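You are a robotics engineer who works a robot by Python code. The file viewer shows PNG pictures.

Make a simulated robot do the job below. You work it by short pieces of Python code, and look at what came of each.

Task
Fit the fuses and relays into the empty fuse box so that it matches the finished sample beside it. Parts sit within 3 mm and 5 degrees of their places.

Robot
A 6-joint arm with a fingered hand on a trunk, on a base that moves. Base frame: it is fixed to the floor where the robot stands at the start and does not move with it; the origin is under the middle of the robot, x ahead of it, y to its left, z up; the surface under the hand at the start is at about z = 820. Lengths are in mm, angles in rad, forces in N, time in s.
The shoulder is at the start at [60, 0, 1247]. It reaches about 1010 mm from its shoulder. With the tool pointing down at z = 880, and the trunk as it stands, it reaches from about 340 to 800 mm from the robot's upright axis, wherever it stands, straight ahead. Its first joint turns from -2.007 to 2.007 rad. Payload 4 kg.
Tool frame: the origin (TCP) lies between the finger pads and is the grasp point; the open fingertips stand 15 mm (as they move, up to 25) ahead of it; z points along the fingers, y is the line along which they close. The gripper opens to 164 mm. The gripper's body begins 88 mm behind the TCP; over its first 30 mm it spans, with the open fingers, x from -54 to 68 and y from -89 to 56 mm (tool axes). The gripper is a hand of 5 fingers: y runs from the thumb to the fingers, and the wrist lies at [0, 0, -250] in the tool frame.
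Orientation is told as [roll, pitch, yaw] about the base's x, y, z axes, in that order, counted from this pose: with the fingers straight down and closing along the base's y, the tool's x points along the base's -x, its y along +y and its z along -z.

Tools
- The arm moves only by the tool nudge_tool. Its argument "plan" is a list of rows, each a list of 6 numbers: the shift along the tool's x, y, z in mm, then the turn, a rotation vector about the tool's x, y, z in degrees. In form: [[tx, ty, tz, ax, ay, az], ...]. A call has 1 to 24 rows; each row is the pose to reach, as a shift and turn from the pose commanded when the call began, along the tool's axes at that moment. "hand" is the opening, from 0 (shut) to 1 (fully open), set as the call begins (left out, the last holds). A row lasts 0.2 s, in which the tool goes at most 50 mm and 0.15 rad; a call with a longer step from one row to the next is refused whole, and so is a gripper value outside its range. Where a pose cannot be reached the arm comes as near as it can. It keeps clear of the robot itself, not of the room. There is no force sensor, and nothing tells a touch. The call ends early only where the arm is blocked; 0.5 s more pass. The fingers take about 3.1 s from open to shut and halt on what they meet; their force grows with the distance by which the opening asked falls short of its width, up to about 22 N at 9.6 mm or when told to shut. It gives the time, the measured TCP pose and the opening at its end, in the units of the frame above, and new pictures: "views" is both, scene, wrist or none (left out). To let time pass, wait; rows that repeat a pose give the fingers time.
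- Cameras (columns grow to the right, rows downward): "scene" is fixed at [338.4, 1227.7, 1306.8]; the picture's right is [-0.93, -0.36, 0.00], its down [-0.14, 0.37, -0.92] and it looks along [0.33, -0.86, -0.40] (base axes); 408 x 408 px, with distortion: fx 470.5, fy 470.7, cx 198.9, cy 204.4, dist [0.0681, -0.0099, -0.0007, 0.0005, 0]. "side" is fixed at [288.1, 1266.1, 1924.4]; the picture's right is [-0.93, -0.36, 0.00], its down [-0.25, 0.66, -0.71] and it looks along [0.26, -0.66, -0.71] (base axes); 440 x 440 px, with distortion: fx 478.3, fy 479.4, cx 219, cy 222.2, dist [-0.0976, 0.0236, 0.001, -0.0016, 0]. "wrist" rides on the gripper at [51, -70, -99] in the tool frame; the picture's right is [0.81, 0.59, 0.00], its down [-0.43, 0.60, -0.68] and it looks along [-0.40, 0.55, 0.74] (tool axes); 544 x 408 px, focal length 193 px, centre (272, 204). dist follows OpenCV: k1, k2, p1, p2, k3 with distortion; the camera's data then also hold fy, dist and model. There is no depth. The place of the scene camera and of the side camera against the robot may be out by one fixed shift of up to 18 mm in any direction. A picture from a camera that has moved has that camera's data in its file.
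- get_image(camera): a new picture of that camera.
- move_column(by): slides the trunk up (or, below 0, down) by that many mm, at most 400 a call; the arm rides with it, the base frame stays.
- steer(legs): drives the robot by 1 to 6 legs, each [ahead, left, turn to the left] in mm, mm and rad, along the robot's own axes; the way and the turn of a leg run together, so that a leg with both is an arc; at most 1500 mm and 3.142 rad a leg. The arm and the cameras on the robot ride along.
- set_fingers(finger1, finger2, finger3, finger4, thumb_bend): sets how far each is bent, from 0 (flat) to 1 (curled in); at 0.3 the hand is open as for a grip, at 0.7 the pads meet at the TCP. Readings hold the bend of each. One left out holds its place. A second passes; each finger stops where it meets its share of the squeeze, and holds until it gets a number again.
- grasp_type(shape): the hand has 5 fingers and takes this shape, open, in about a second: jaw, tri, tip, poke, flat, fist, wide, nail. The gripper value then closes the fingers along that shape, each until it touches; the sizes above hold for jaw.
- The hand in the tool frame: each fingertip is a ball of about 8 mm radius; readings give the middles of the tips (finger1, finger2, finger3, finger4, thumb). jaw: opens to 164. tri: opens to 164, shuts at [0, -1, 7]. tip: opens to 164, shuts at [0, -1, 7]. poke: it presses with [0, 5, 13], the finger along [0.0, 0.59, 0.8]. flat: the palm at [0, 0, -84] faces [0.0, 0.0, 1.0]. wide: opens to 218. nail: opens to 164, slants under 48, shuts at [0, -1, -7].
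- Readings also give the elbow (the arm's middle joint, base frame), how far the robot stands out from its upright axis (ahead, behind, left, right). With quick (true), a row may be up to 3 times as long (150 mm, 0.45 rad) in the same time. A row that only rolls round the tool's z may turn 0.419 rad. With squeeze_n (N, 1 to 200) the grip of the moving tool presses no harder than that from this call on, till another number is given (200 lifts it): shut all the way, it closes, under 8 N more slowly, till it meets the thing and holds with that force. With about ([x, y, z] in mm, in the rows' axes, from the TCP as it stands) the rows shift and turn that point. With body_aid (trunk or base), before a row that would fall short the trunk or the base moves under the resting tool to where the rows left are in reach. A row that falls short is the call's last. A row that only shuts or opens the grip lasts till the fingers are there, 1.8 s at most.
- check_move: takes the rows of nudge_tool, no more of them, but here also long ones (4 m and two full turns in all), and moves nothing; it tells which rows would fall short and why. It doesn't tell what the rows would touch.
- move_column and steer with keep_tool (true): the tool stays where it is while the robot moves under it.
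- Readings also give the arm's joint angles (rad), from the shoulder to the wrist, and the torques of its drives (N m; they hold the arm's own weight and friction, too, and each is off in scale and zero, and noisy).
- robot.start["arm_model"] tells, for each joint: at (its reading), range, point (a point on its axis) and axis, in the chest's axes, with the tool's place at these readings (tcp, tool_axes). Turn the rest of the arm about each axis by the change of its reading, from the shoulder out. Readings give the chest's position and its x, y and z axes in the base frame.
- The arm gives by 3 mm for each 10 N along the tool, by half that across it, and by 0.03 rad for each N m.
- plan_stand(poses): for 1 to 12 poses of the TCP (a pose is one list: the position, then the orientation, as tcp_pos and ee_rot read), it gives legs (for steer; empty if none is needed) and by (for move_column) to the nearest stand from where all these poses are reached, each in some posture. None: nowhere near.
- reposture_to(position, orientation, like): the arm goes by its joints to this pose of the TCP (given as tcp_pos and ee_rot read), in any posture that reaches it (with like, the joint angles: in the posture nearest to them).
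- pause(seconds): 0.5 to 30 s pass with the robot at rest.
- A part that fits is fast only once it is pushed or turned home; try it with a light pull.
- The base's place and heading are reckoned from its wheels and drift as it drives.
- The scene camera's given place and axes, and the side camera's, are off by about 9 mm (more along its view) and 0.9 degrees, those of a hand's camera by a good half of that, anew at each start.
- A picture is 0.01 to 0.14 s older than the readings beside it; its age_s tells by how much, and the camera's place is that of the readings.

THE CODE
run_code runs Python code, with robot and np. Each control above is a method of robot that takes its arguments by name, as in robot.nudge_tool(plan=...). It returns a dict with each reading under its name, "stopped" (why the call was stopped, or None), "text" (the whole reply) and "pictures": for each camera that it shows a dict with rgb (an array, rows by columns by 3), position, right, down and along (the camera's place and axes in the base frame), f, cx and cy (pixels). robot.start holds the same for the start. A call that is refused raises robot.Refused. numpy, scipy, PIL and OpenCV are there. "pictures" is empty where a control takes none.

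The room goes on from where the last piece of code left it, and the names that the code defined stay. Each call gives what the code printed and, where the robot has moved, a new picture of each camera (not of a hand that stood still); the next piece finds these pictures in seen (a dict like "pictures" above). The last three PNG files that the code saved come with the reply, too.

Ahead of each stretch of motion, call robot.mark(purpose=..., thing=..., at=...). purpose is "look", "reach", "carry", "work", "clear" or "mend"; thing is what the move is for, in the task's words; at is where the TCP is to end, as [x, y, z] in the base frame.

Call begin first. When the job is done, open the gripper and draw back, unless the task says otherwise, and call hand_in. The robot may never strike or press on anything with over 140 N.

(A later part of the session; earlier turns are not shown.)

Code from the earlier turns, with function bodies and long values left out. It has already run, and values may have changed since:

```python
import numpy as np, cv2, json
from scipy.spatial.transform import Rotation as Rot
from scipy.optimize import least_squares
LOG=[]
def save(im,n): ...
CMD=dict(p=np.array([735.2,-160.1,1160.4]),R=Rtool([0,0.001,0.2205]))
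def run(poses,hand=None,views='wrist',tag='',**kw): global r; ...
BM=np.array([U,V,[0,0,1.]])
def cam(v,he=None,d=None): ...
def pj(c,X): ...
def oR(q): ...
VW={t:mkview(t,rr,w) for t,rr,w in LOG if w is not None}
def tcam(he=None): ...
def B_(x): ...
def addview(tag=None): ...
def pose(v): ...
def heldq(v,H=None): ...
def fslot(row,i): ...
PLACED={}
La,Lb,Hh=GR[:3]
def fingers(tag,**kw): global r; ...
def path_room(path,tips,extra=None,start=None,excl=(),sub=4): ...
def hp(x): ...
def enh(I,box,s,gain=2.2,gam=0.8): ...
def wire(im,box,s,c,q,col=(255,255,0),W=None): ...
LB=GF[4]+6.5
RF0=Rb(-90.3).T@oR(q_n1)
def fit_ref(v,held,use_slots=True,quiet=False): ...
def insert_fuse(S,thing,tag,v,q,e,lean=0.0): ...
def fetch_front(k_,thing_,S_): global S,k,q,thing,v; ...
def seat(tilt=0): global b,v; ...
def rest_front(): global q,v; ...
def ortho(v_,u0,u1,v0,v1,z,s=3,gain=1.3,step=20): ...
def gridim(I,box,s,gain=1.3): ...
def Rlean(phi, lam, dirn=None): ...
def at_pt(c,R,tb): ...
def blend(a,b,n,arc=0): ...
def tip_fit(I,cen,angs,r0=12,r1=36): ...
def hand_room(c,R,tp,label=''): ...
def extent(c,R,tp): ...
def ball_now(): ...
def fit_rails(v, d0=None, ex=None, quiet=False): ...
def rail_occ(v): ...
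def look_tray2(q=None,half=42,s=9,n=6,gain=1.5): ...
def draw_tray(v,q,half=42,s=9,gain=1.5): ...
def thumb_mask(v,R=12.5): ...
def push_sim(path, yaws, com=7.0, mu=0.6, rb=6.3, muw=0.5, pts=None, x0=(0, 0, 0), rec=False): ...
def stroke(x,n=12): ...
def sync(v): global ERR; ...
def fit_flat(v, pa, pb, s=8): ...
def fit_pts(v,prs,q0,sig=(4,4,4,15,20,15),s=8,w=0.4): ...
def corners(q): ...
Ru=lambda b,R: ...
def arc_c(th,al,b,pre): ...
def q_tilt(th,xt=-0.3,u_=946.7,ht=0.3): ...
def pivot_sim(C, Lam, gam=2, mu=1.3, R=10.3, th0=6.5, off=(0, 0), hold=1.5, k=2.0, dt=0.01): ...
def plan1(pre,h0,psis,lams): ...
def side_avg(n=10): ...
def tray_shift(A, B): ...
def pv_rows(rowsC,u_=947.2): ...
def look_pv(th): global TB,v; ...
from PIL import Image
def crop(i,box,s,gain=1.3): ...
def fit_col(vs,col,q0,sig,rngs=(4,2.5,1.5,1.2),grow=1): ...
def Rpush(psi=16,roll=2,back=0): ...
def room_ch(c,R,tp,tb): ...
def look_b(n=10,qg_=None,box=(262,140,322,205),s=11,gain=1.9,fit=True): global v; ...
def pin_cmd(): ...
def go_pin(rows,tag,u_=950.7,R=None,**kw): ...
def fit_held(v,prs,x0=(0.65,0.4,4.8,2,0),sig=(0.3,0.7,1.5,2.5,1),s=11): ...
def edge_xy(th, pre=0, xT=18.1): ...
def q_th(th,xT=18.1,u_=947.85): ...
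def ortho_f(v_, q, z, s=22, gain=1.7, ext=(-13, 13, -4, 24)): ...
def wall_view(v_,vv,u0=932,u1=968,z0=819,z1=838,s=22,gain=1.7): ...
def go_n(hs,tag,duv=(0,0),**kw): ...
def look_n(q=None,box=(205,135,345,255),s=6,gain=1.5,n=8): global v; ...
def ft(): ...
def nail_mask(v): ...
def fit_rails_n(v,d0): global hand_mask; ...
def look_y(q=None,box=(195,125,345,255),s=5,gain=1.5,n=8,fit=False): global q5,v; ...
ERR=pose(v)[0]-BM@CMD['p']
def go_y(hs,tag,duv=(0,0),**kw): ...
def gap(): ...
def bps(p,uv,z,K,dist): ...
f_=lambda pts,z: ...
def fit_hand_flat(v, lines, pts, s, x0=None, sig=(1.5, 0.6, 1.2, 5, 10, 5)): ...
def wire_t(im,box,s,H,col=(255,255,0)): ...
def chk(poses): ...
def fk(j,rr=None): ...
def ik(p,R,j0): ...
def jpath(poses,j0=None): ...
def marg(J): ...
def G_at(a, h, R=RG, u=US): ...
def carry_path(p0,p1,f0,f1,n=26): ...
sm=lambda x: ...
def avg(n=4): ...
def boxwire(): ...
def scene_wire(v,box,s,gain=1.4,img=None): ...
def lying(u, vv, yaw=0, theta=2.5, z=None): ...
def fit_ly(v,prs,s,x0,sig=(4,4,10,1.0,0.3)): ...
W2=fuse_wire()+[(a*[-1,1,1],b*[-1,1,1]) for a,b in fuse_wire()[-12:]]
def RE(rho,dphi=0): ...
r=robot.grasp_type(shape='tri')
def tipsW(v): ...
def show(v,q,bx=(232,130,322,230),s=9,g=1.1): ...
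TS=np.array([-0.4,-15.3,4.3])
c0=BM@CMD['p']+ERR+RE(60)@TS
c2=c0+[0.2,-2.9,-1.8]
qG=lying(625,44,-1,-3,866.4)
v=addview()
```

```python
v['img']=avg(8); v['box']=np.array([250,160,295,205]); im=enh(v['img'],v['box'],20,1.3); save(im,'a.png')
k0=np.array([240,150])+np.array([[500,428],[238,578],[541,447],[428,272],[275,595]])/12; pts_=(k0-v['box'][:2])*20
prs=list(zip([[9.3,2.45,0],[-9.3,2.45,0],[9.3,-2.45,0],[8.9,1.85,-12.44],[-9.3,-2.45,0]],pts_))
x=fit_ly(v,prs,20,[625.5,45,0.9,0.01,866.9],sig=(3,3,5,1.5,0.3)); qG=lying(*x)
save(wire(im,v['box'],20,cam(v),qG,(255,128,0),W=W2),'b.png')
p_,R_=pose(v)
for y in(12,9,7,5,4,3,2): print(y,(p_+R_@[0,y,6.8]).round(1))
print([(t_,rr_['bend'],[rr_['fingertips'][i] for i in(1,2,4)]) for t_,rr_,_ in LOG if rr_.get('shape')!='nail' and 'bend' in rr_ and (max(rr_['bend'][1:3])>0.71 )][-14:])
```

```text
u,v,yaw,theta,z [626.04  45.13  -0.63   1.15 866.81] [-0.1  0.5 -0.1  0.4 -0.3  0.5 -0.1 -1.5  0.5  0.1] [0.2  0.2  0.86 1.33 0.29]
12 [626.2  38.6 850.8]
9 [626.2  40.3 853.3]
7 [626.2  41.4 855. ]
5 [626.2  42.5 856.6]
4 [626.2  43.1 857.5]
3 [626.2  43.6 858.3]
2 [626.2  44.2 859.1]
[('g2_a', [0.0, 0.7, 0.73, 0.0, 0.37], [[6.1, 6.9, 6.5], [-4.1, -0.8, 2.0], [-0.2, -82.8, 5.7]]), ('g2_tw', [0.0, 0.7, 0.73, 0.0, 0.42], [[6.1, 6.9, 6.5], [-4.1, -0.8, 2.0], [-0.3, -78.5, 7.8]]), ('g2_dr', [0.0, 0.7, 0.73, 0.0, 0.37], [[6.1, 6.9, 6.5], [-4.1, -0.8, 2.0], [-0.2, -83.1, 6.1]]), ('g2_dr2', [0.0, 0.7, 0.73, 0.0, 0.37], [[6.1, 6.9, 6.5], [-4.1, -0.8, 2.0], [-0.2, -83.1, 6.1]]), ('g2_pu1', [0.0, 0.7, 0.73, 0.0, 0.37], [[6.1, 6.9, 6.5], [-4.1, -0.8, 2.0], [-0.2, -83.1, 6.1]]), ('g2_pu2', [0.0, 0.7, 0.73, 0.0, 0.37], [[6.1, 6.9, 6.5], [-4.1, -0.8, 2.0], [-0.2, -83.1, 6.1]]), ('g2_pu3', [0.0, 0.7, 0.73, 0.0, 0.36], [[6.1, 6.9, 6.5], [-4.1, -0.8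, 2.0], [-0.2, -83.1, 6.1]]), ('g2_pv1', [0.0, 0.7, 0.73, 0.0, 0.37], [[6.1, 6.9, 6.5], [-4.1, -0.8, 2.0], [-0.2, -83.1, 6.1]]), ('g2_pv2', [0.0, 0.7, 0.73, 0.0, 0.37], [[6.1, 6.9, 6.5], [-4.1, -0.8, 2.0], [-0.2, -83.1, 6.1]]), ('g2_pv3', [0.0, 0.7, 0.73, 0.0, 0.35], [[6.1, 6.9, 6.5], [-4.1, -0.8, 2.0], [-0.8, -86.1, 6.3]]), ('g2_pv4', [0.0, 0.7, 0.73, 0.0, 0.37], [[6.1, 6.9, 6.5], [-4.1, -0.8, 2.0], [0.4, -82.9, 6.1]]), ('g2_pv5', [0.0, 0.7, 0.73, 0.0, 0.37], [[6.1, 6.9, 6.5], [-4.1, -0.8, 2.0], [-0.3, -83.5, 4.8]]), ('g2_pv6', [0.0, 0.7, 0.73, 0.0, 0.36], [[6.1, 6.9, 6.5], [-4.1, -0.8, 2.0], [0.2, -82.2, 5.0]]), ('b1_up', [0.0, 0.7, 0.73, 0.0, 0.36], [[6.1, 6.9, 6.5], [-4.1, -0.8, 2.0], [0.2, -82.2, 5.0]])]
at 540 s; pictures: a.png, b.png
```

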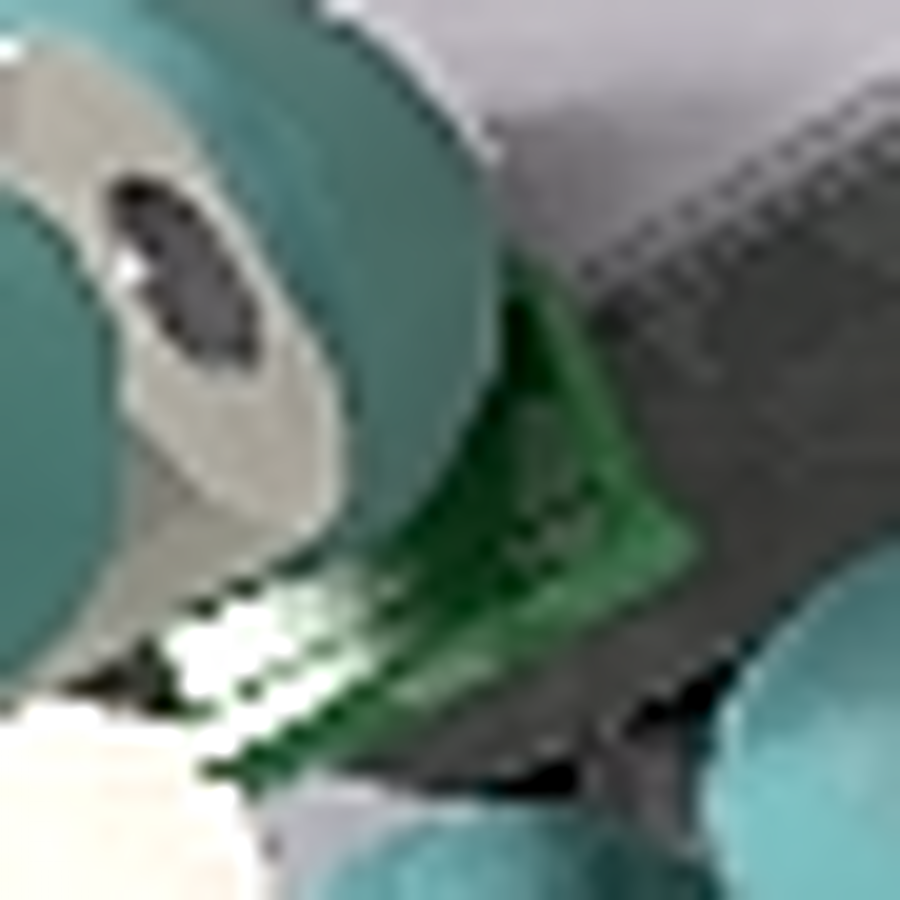

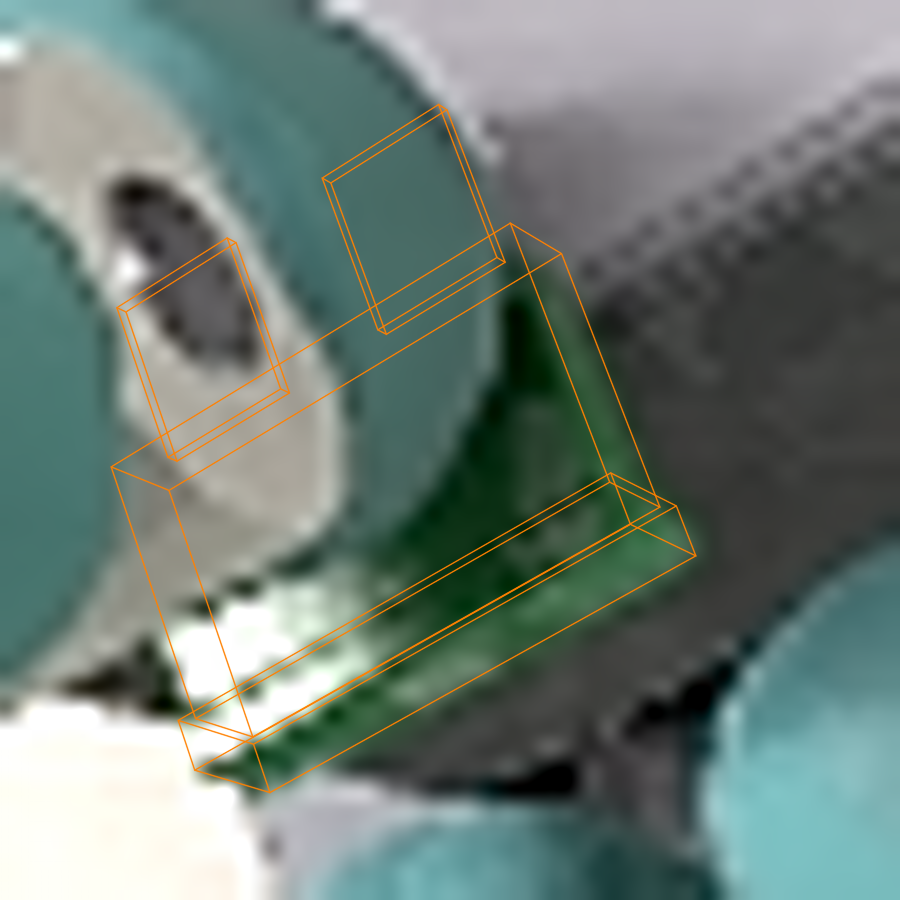

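```python
fingers('gf_f1',finger2=0.714,finger3=0.714,thumb_bend=0.675); print(r['tcp_pos'],r['joint torques']); v=addview(); v['img']=avg(); fit_ref(v,('F+',qG)); show(v,qG,(240,150,310,225),12,1.4)
```

```text
gf_f1 t 543.6 None bend [0.1, 0.7, 0.7, 0.12, 0.65] [[106.7, -34.9, -4.7], [7.1, 6.1, 6.4], [-6.6, 6.1, 6.7], [-105.5, -34.2, -4.8], [0.4, -15.1, 3.9]] w 94.3
[602.8, 176.8, 865.8] [0.55, -16.64, 0.29, -1.12, -0.01, -0.22, -0.1]
 ref: slots 0 pts 415 d [-0.41 -1.48  0.01] sig [0.09 0.14 0.18] err [-0.47 -2.48  2.71] [ 0.    0.01 -0.07]
tips [[633.6, 41.0, 857.1], [619.9, 41.3, 856.9], [627.0, 50.8, 876.0]]
at 544 s; pictures: scene, wrist, side, a.png, b.png
```

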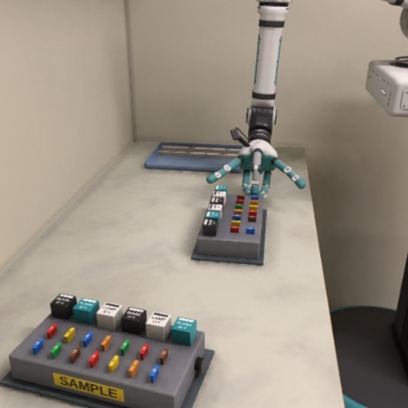

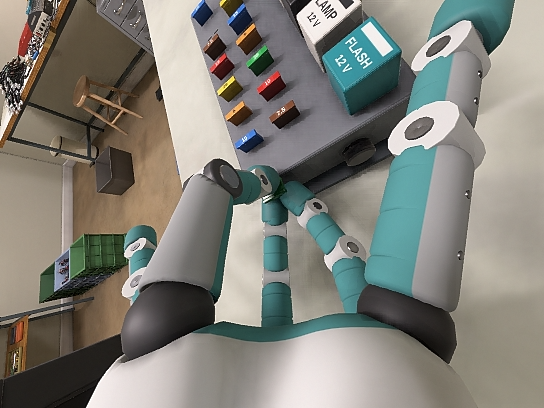

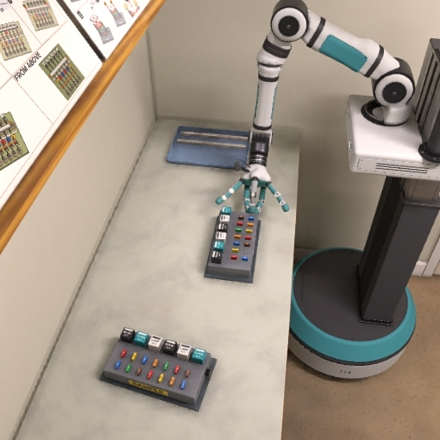

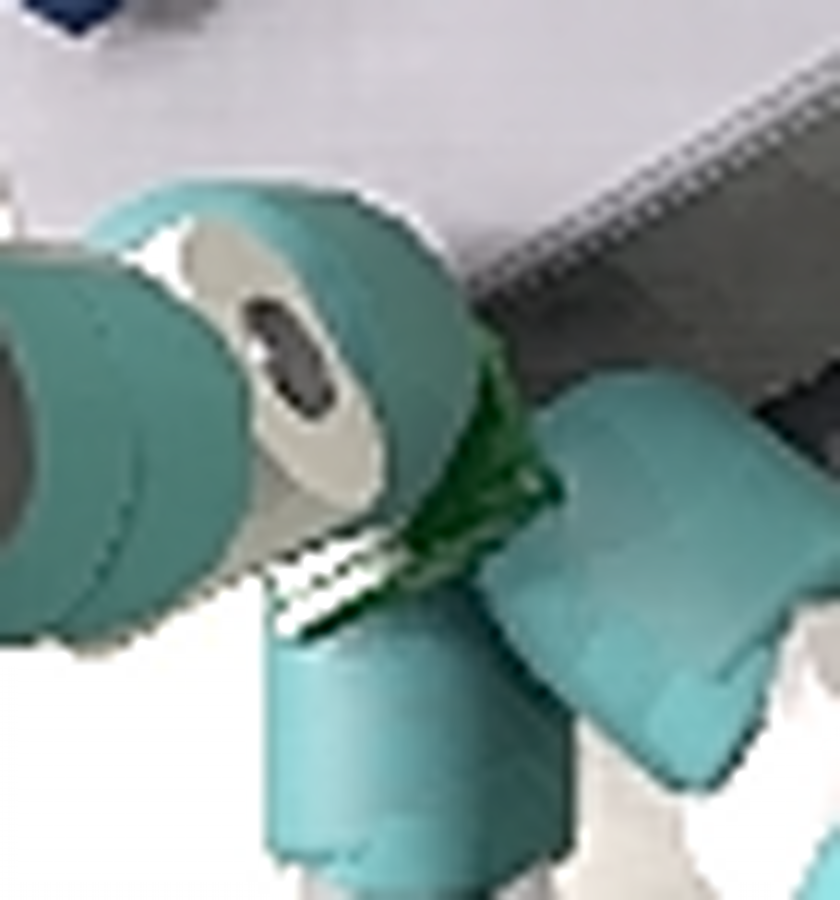

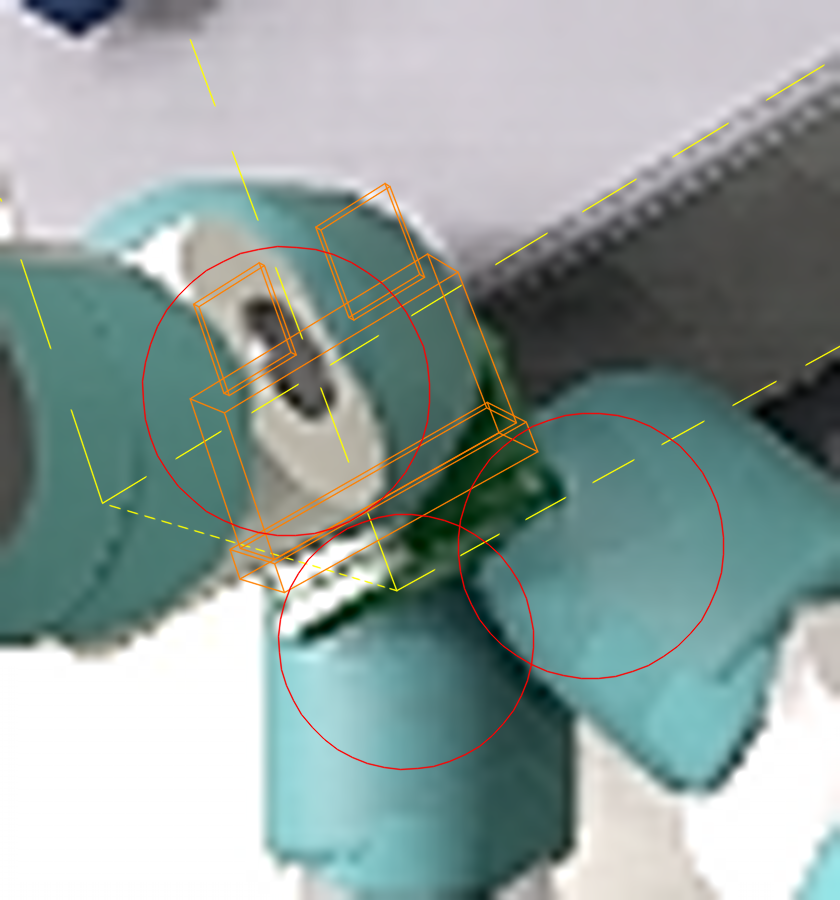

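```python
fingers('gf_f2',thumb_bend=0.705); print(r['tcp_pos'],r['joint torques']); v=addview(); v['img']=avg(); fit_ref(v,('F+',qG)); show(v,qG,(240,150,310,225),12,1.4)
save(np.array(Image.open('a.png')),'c.png')
robot.mark(purpose="mend",thing="green fuse",at=[float(x) for x in CMD['p']+B_([0,2,7])])
run([(CMD['p']+B_([0,dv,dz]),CMD['R']) for dv,dz in((0.4,1.5),(0.9,3),(1.4,4.5),(1.8,6),(2,7))],tag='gf_l1'); ft(); v=addview(); v['img']=avg(); fit_ref(v,('F+',qG)); show(v,qG,(240,150,310,225),12,1.4)
```

```text
gf_f2 t 544.9 None bend [0.1, 0.7, 0.67, 0.12, 0.7] [[106.7, -34.9, -4.7], [3.7, 7.4, 6.6], [-8.7, 8.5, 7.4], [-105.5, -34.2, -4.8], [0.0, -10.5, 8.6]] w 95.5
[603.2, 172.8, 867.6] [-1.28, -12.88, 0.49, -0.81, -0.07, -1.6, -0.04]
 ref: slots 0 pts 427 d [ 0.03 -1.04 -0.12] sig [0.1  0.13 0.19] err [-0.16 -4.93  5.37] [ 0.4  -0.   -0.12]
tips [[630.5, 38.1, 858.5], [618.1, 38.2, 857.2], [626.9, 49.7, 872.3]]
gf_l1 t 546.3 stop None uvz [626.07  41.22 871.1 ] err [-0.91 -2.39  1.12] rot [ 0.04  0.11 -0.21] w 95.3
   tips [[5.2, 7.7, 7.0], [-8.7, 8.5, 7.4], [0.1, -11.3, 6.5]] [0.1, 0.69, 0.68, 0.12, 0.69] gap 19.7 tq -16.96
 ref: slots 0 pts 452 d [-0.34 -0.92 -0.46] sig [0.09 0.14 0.18] err [-0.71 -3.48  1.22] [-0.04  0.12 -0.22]
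tips [[631.5, 41.6, 860.9], [617.5, 41.6, 860.0], [626.5, 51.8, 876.9]]
at 546 s; pictures: scene, wrist, side, c.png, a.png, b.png
```

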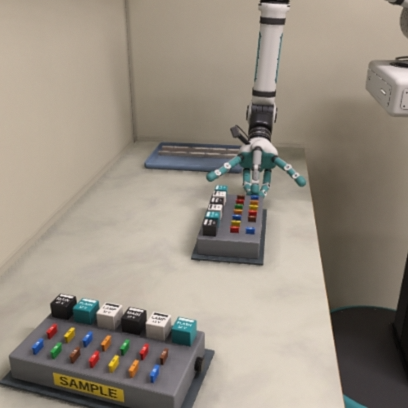

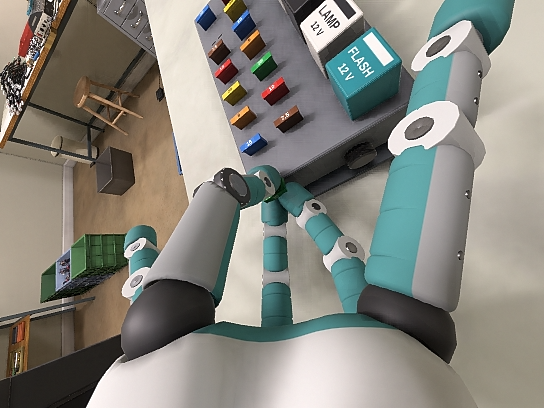

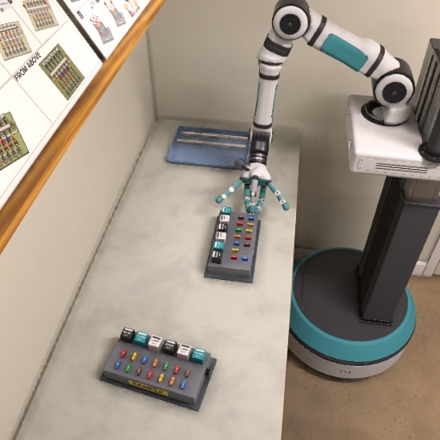

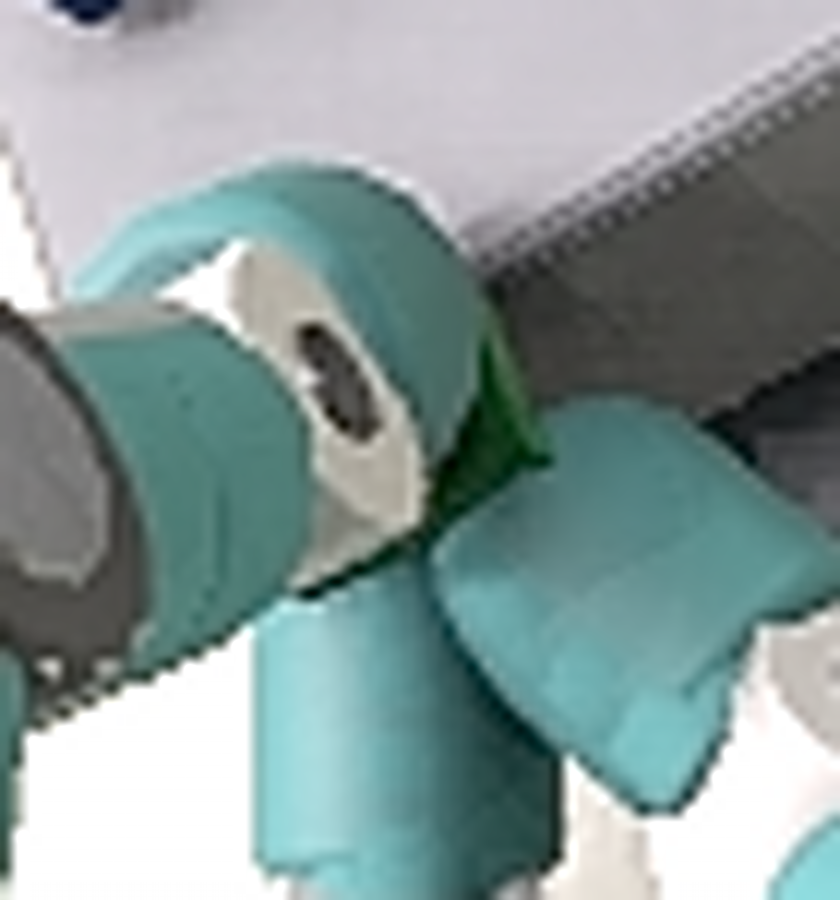

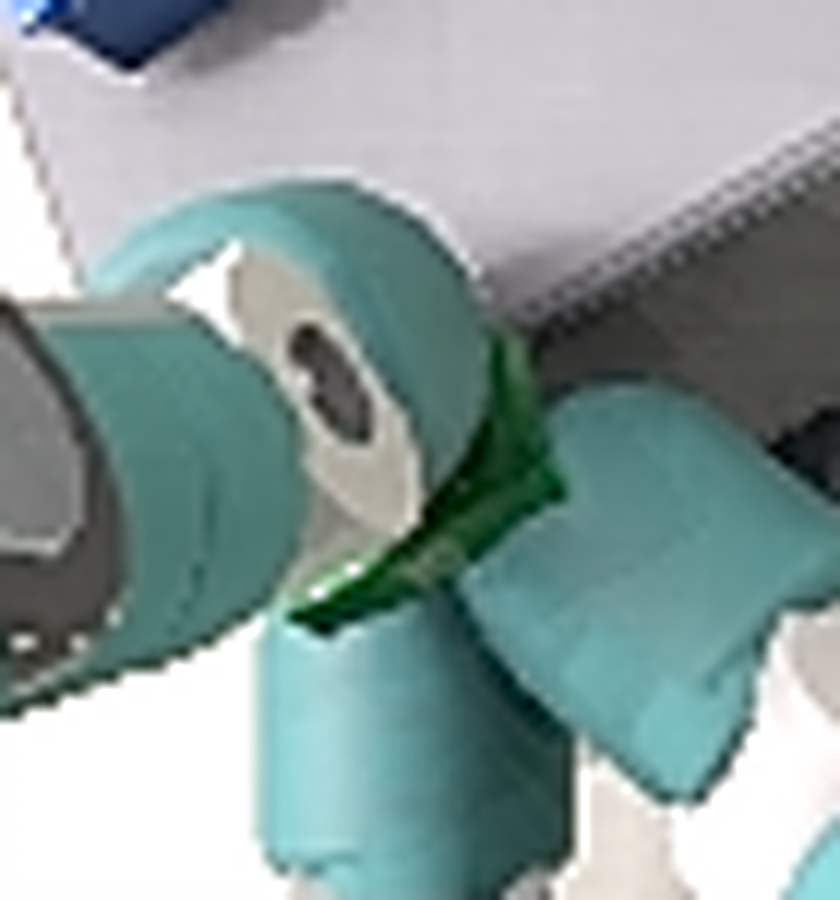

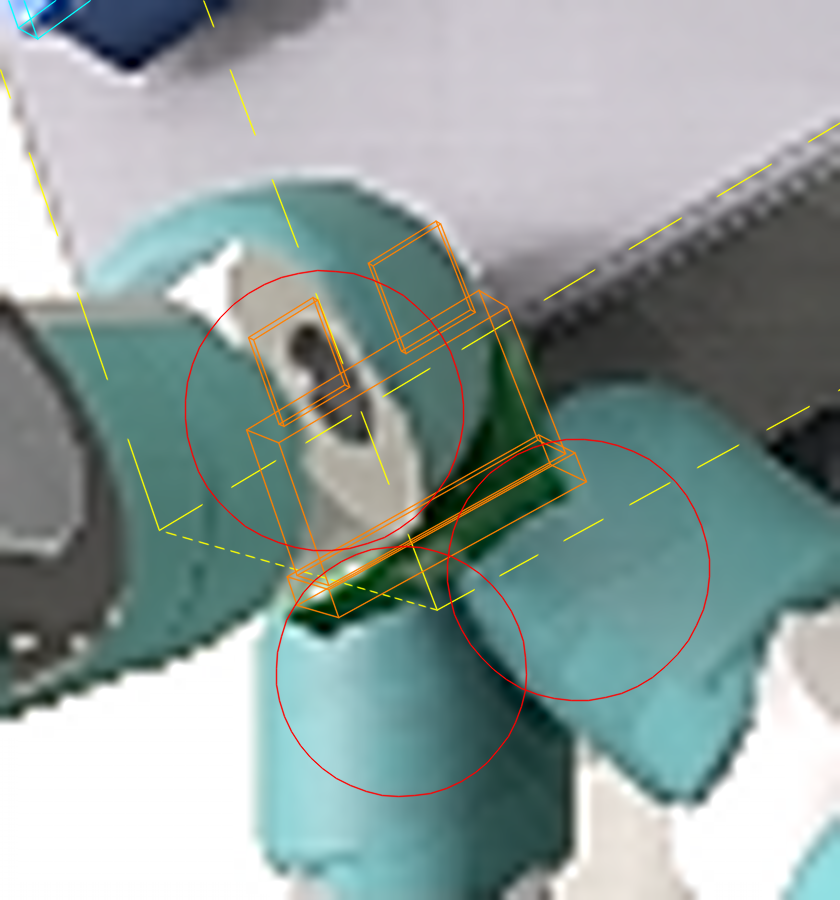

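```python
run([(CMD['p']+B_([0,dv,dz]),CMD['R']) for dv,dz in((0.4,1.5),(0.9,3),(1.4,4.5),(1.9,6),(2.4,7.5),(2.9,9),(3.2,10))],tag='gf_l2'); ft(); v=addview(); v['img']=avg(); fit_ref(v,('F+',qG)); show(v,qG,(240,150,310,225),12,1.4)
```

```text
gf_l2 t 548.2 stop None uvz [625.21  45.61 879.8 ] err [-1.77 -1.19 -0.18] rot [-0.42  0.06 -0.15] w 95.5
   tips [[6.0, 5.0, 6.2], [-6.1, 9.9, 7.9], [-0.6, -10.3, 8.0]] [0.1, 0.7, 0.67, 0.12, 0.7] gap 16.8 tq -18.68
 ref: slots 0 pts 511 d [ 0.52 -1.45 -0.14] sig [0.1  0.15 0.18] err [-1.84 -3.33 -0.52] [-0.39  0.06 -0.16]
tips [[631.1, 45.7, 871.8], [619.0, 44.5, 866.8], [624.6, 55.9, 883.4]]
at 548 s; pictures: scene, wrist, side, a.png, b.png
```

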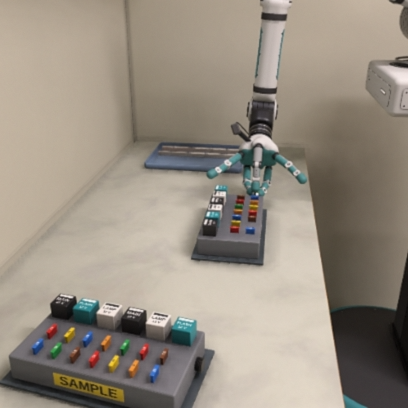

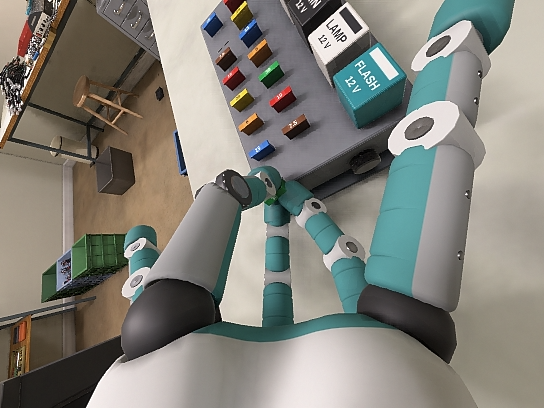

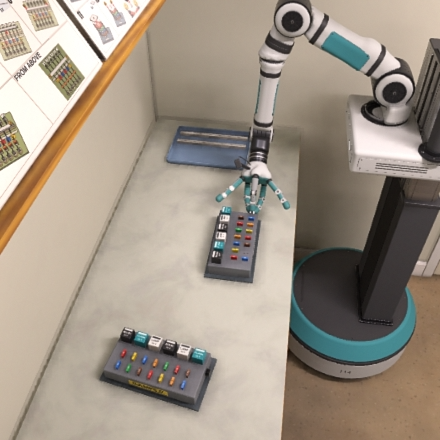

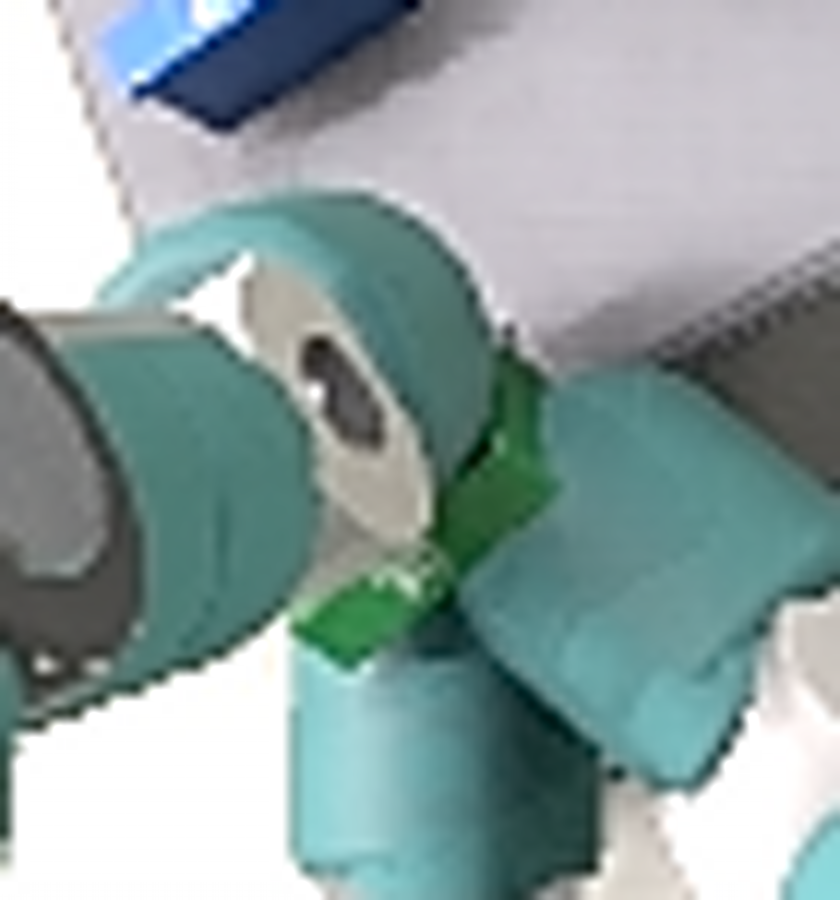

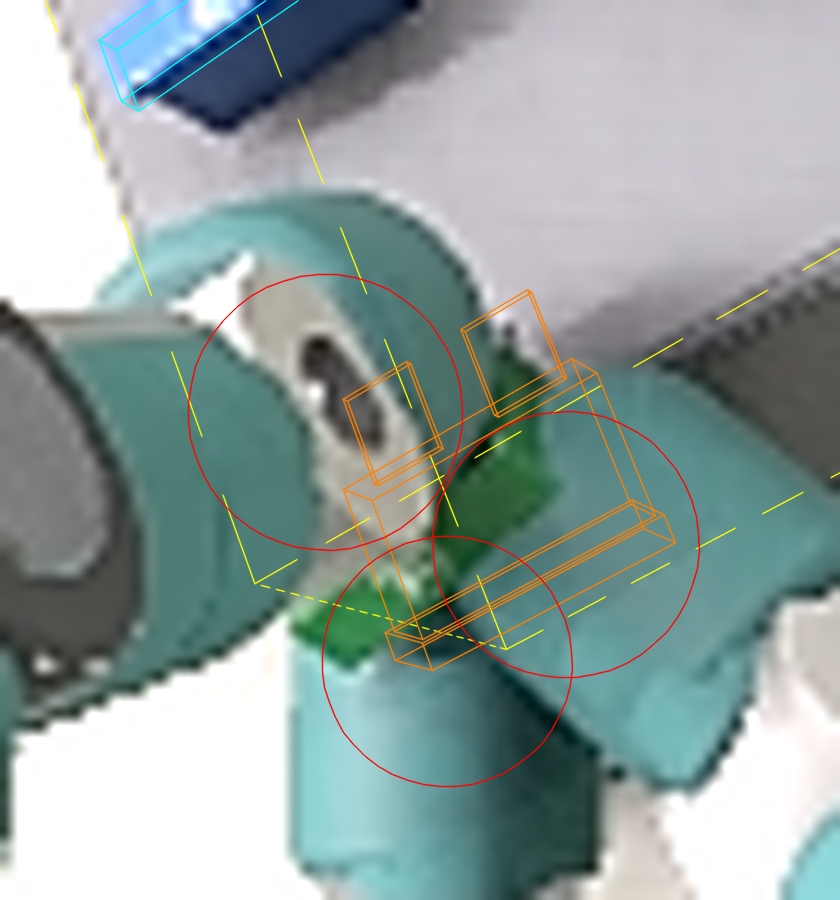

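```python
v['img']=avg(8); v['box']=np.array([255,168,295,212]); im=enh(v['img'],v['box'],20,1.6); save(im,'a.png')
def fit_tool(v,prs,s,x0=(0,0,3,0,0,0),sig=(1.5,1.0,3,20,20,20)):
    c=tcam(); X=np.array([a for a,b in prs],float); U_=np.array([v['box'][:2]+np.array(b)/s-.5 for a,b in prs]); x0=np.array(x0,float)
    mk=lambda x:(x[:3],Rot.from_euler('xyz',x[3:6],degrees=True).as_matrix()@RF0)
    def f(x): H=mk(x); return np.r_[((pj(c,X@H[1].T+H[0])-U_)/0.45).ravel(),(x-x0)/sig]
    s_=least_squares(f,x0); print('pos,rx,ry,rz',s_.x.round(1),(s_.fun[:-6]*.45).round(1),np.sqrt(np.diag(np.linalg.pinv(s_.jac.T@s_.jac))).round(1)); return mk(s_.x)
k0=np.array([240,150])+np.array([[497,440],[560,487],[292,628],[350,668],[500,350],[545,385]])/12; pts_=(k0-v['box'][:2])*20
prs=list(zip([[9.3,2.45,0],[9.3,-2.45,0],[-9.3,2.45,0],[-9.3,-2.45,0],[8.9,1.85,-12.44],[8.9,-1.85,-12.44]],pts_))
HG2=fit_tool(v,prs,20,x0=(0,-1.2,3,0,0,0)); save(wire_t(im,v['box'],20,HG2),'b.png')
q=heldq(v,HG2); print(q,[(q[:3]+oR(q)@[x_,0,-LB]).round(1) for x_ in(-7.4,7.4)])
```

```text
pos,rx,ry,rz [ -0.9  -0.3   4.5  -6.6  -3.3 -12. ] [ 0.1 -0.2 -0.   0.1 -0.3  0.1 -0.1  0.5  0.2 -0.3  0.1 -0.2] [0.4 0.7 1.  1.5 1.4 1.2]
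[624.24  47.36 877.16  12.63  47.63  -8.9 ] [array([616.5,  60.4, 863.6]), array([631. ,  62.7, 865.6])]
at 548 s; pictures: a.png, b.png
```

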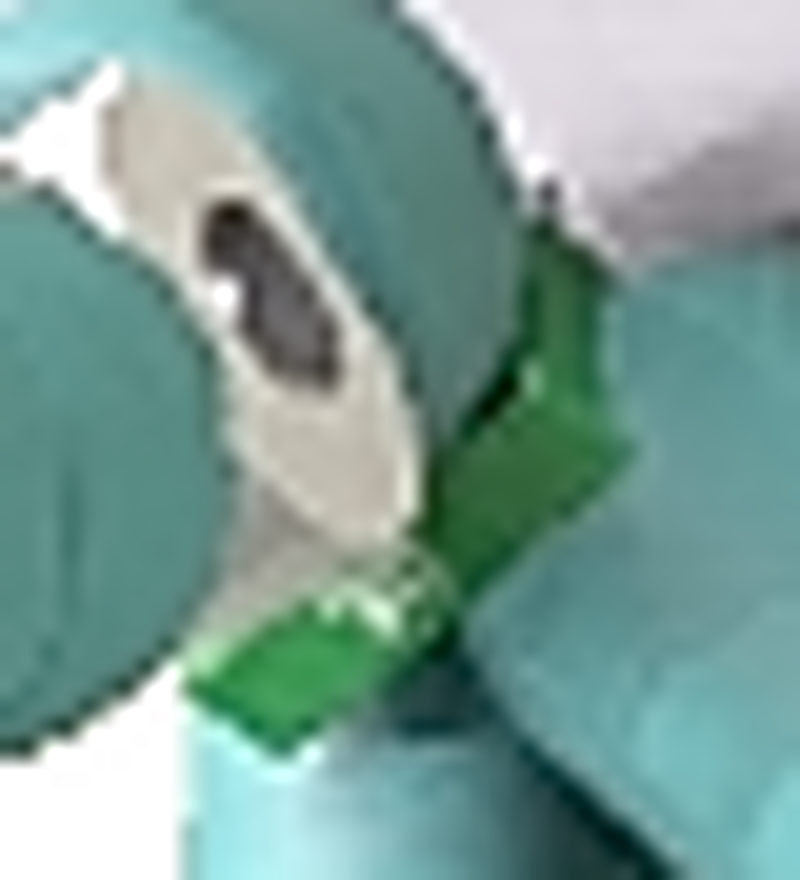

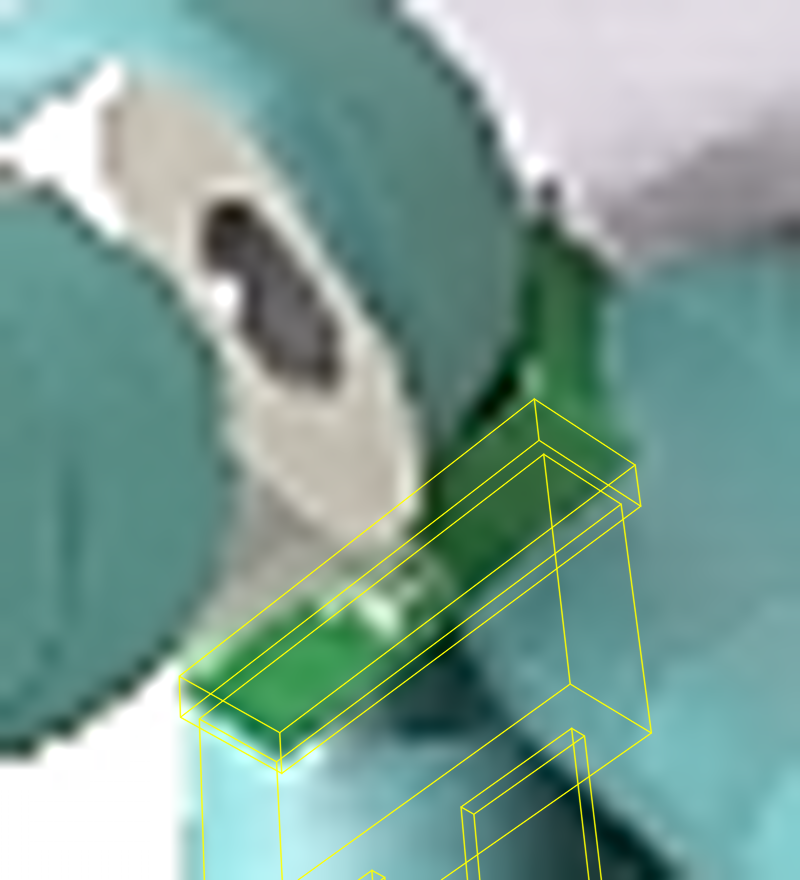

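```python
def rect(img,c,p,R,hw=6,hh=3.2,s=36,ch=None):
    xs=np.arange(-hw,hw,1/s); ys=np.arange(hh,-hh,-1/s); X,Y=np.meshgrid(xs,ys)
    P=np.c_[X.ravel(),Y.ravel(),0*X.ravel()]@R.T+p; u=pj(c,P).astype(np.float32)
    o=cv2.remap(img.astype(np.float32),u[:,0].reshape(X.shape),u[:,1].reshape(X.shape),cv2.INTER_LANCZOS4)
    g=o.mean(2); g=(g-np.percentile(g,3))/(np.percentile(g,99.7)-np.percentile(g,3)); return (np.clip(g,0,1)*255).astype(np.uint8)
rows=[]
def lab(im,t): im=cv2.cvtColor(im,cv2.COLOR_GRAY2RGB); cv2.putText(im,t,(3,16),0,0.55,(255,255,0),1); return im
rows.append(lab(rect(VW['gf_l2']['img'],tcam(),HG2[0],HG2[1]),'held'))
for tg,q_ in(('gf_d',lying(624.92,46.6,-1.8,0,866.87)),('gf_c1',lying(624.9,46.2,-1.5,0,866.87)),('gf_d3',lying(626.04,45.13,-0.63,1.15,866.81)),('ge_r',lying(624.6,55.89,0.31,2.97,867.39))):
    rows.append(lab(rect(VW[tg]['img'],cam(VW[tg]),q_[:3],oR(q_)),tg))
q_=PLACED['F05'][1]
for tg in('gf_h','gf_d','gf_p'): rows.append(lab(rect(VW[tg]['img'],cam(VW[tg]),q_[:3],oR(q_)),'F05 '+tg))
save(np.vstack([np.hstack(rows[i:i+2]) for i in(0,2,4,6)]),'a.png')
```

```text
at 548 s; pictures: a.png
```

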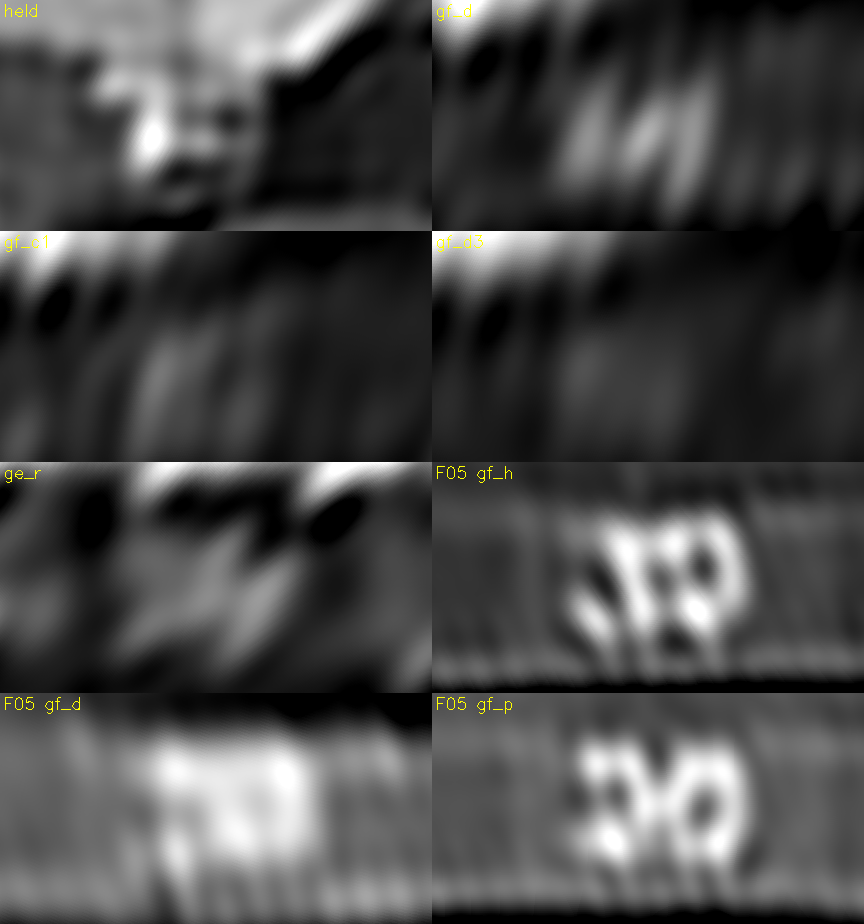

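```python
S=fslot(1,2); thing='green fuse'; k='F12'
ERR[:]=[-0.6,-1.9,0.2]
Ra=BM@CMD['R']; ca=BM@CMD['p']+ERR+Ra@HG2[0]
Rz_=oR(S)@HG2[1].T; cb=np.array([S[0],140,912.])
rv=Rot.from_matrix(Rz_@Ra.T).as_rotvec(); path=[at_pt(ca+[0,0,d],Ra,HG2[0]) for d in(2,5,9)]
n=10
for i in range(1,n+1):
    t=i/n; c=ca+(cb-ca)*sm((t-0.1)/0.9); c[2]=ca[2]+9+(cb[2]-ca[2]-9)*np.sin(min(1,t/0.7)*np.pi/2)
    path.append(at_pt(c,Rot.from_rotvec(rv*t).as_matrix()@Ra,HG2[0]))
ex=np.array([HG2[0]+HG2[1]@[x_,0,-LB] for x_ in(-7.4,0,7.4)])
print(np.degrees(rv),marg(jpath(path)),path_room(path,np.array(r['fingertips']),extra=ex))
robot.mark(purpose="carry",thing=thing,at=[float(x) for x in B_(S[:3]+[0,0,12])])
run(path,tag='gf_u'); ft(); v=addview(); v['img']=avg(8); v['box']=np.array([255,165,300,212]); im=enh(v['img'],v['box'],20,1.2); save(im,'a.png')
save(lab(rect(v['img'],tcam(),HG2[0],HG2[1],hw=10,hh=4),'held'),'b.png')
```

```text
[-48.8    3.76 -12.3 ] [75. 53. 18. 74. 25. 42.] {'box': (-0.5, 'row', 0.2, 'finger', 3)}
gf_u t 551.4 stop None uvz [626.03 140.52 915.6 ] err [-1.41 -0.38 -0.65] rot [-0.13  0.01 -0.38] w 96.1
   tips [[5.4, 8.8, 6.3], [-4.9, 2.8, 6.0], [0.4, -8.4, 9.5]] [0.1, 0.68, 0.71, 0.12, 0.7] gap 18.2 tq -18.24
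at 551 s; pictures: scene, wrist, side, a.png, b.png
```

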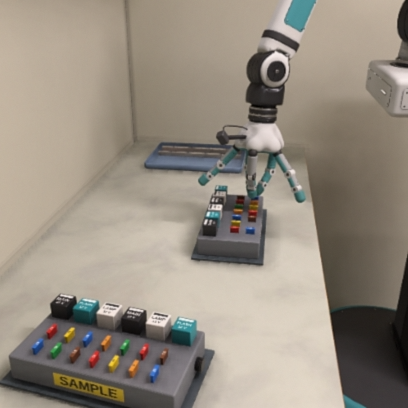

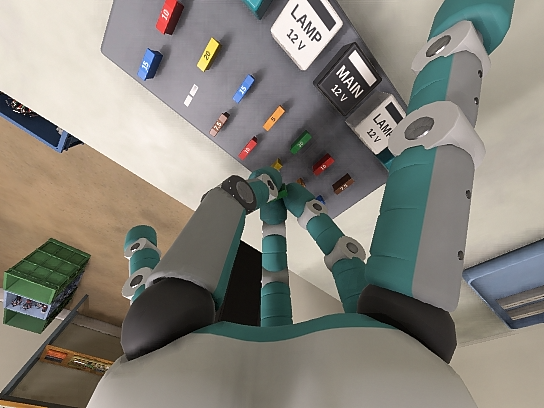

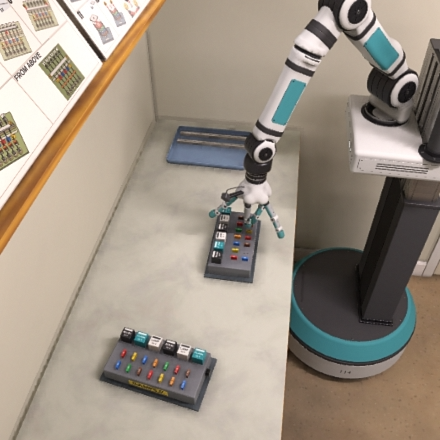

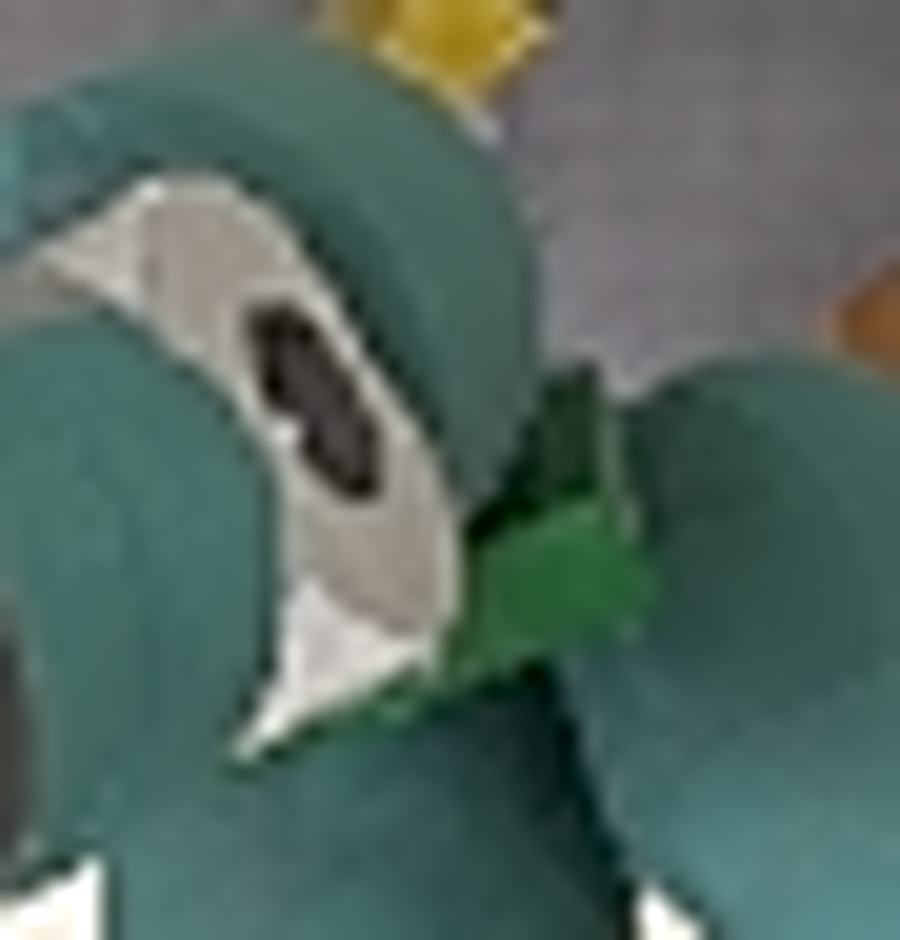

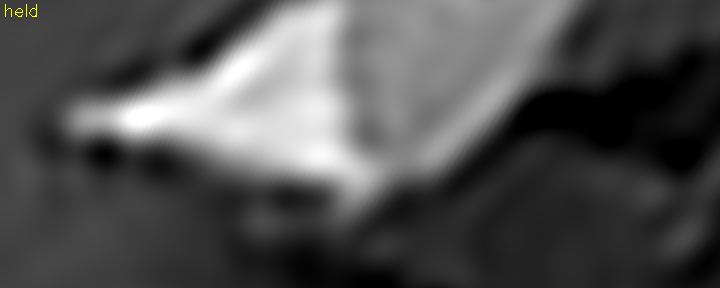

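```python
v['img']=avg(12); v['box']=np.array([262,176,294,208]); s=30
I=v['img']; sub=I[176:208,262:294]
gch=sub[...,1]-0.9*sub[...,2]; gch=np.clip(gch/gch[10:].max(),0,1)*255
im=enh(I,v['box'],s,2.0); save(im,'a.png'); save(cv2.resize(gch.astype(np.uint8),None,fx=s,fy=s,interpolation=cv2.INTER_CUBIC),'b.png')
print([(t_,rr_['gripper_width'],rr_['bend']) for t_,rr_,_ in LOG if t_.startswith(('b1_','o1_'))])
```

```text
[('o1_g', 20.2, [0.0, 0.65, 0.65, 0.0, 0.65]), ('o1_g2', 20.2, [0.0, 0.65, 0.65, 0.0, 0.65]), ('o1_l', 6.9, [0.16, 0.7, 0.7, 0.18, 0.69]), ('o1_t', 6.4, [0.17, 0.7, 0.7, 0.27, 0.68]), ('o1_tf', 92.7, [0.13, 0.7, 0.7, 0.27, 0.68]), ('o1_tf2', 94.0, [0.12, 0.7, 0.7, 0.27, 0.68]), ('o1_p', 94.1, [0.12, 0.7, 0.7, 0.27, 0.68]), ('o1_i', 100.5, [0.0, 0.71, 0.7, 0.27, 0.68]), ('o1_r', 16.7, [0.0, 0.68, 0.67, 0.18, 0.66]), ('o1_pr', 0.0, [0.12, 0.65, 0.65, 0.12, 0.7]), ('o1_pr2', 0.0, [0.12, 0.65, 0.65, 0.14, 0.72]), ('o1_u', 20.7, [0.03, 0.65, 0.65, 0.0, 0.65]), ('b1_up', 108.4, [0.0, 0.7, 0.73, 0.0, 0.36]), ('b1_g', 21.8, [0.0, 0.66, 0.66, 0.0, 0.65]), ('b1_g2', 21.5, [0.0, 0.65, 0.65, 0.0, 0.65]), ('b1_l', 5.7, [0.23, 0.69, 0.69, 0.23, 0.69]), ('b1_t', 5.1, [0.27, 0.7, 0.7, 0.27, 0.68]), ('b1_tf', 99.5, [0.09, 0.7, 0.7, 0.27, 0.68]), ('b1_p', 101.7, [0.0, 0.7, 0.7, 0.27, 0.68]), ('b1_i', 101.7, [0.0, 0.7, 0.7, 0.27, 0.68]), ('b1_r', 17.0, [0.0, 0.67, 0.67, 0.15, 0.66]), ('b1_pr', 0.0, [0.17, 0.67, 0.69, 0.23, 0.7]), ('b1_u', 15.3, [0.11, 0.66, 0.67, 0.12, 0.66])]
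at 551 s; pictures: a.png, b.png
```

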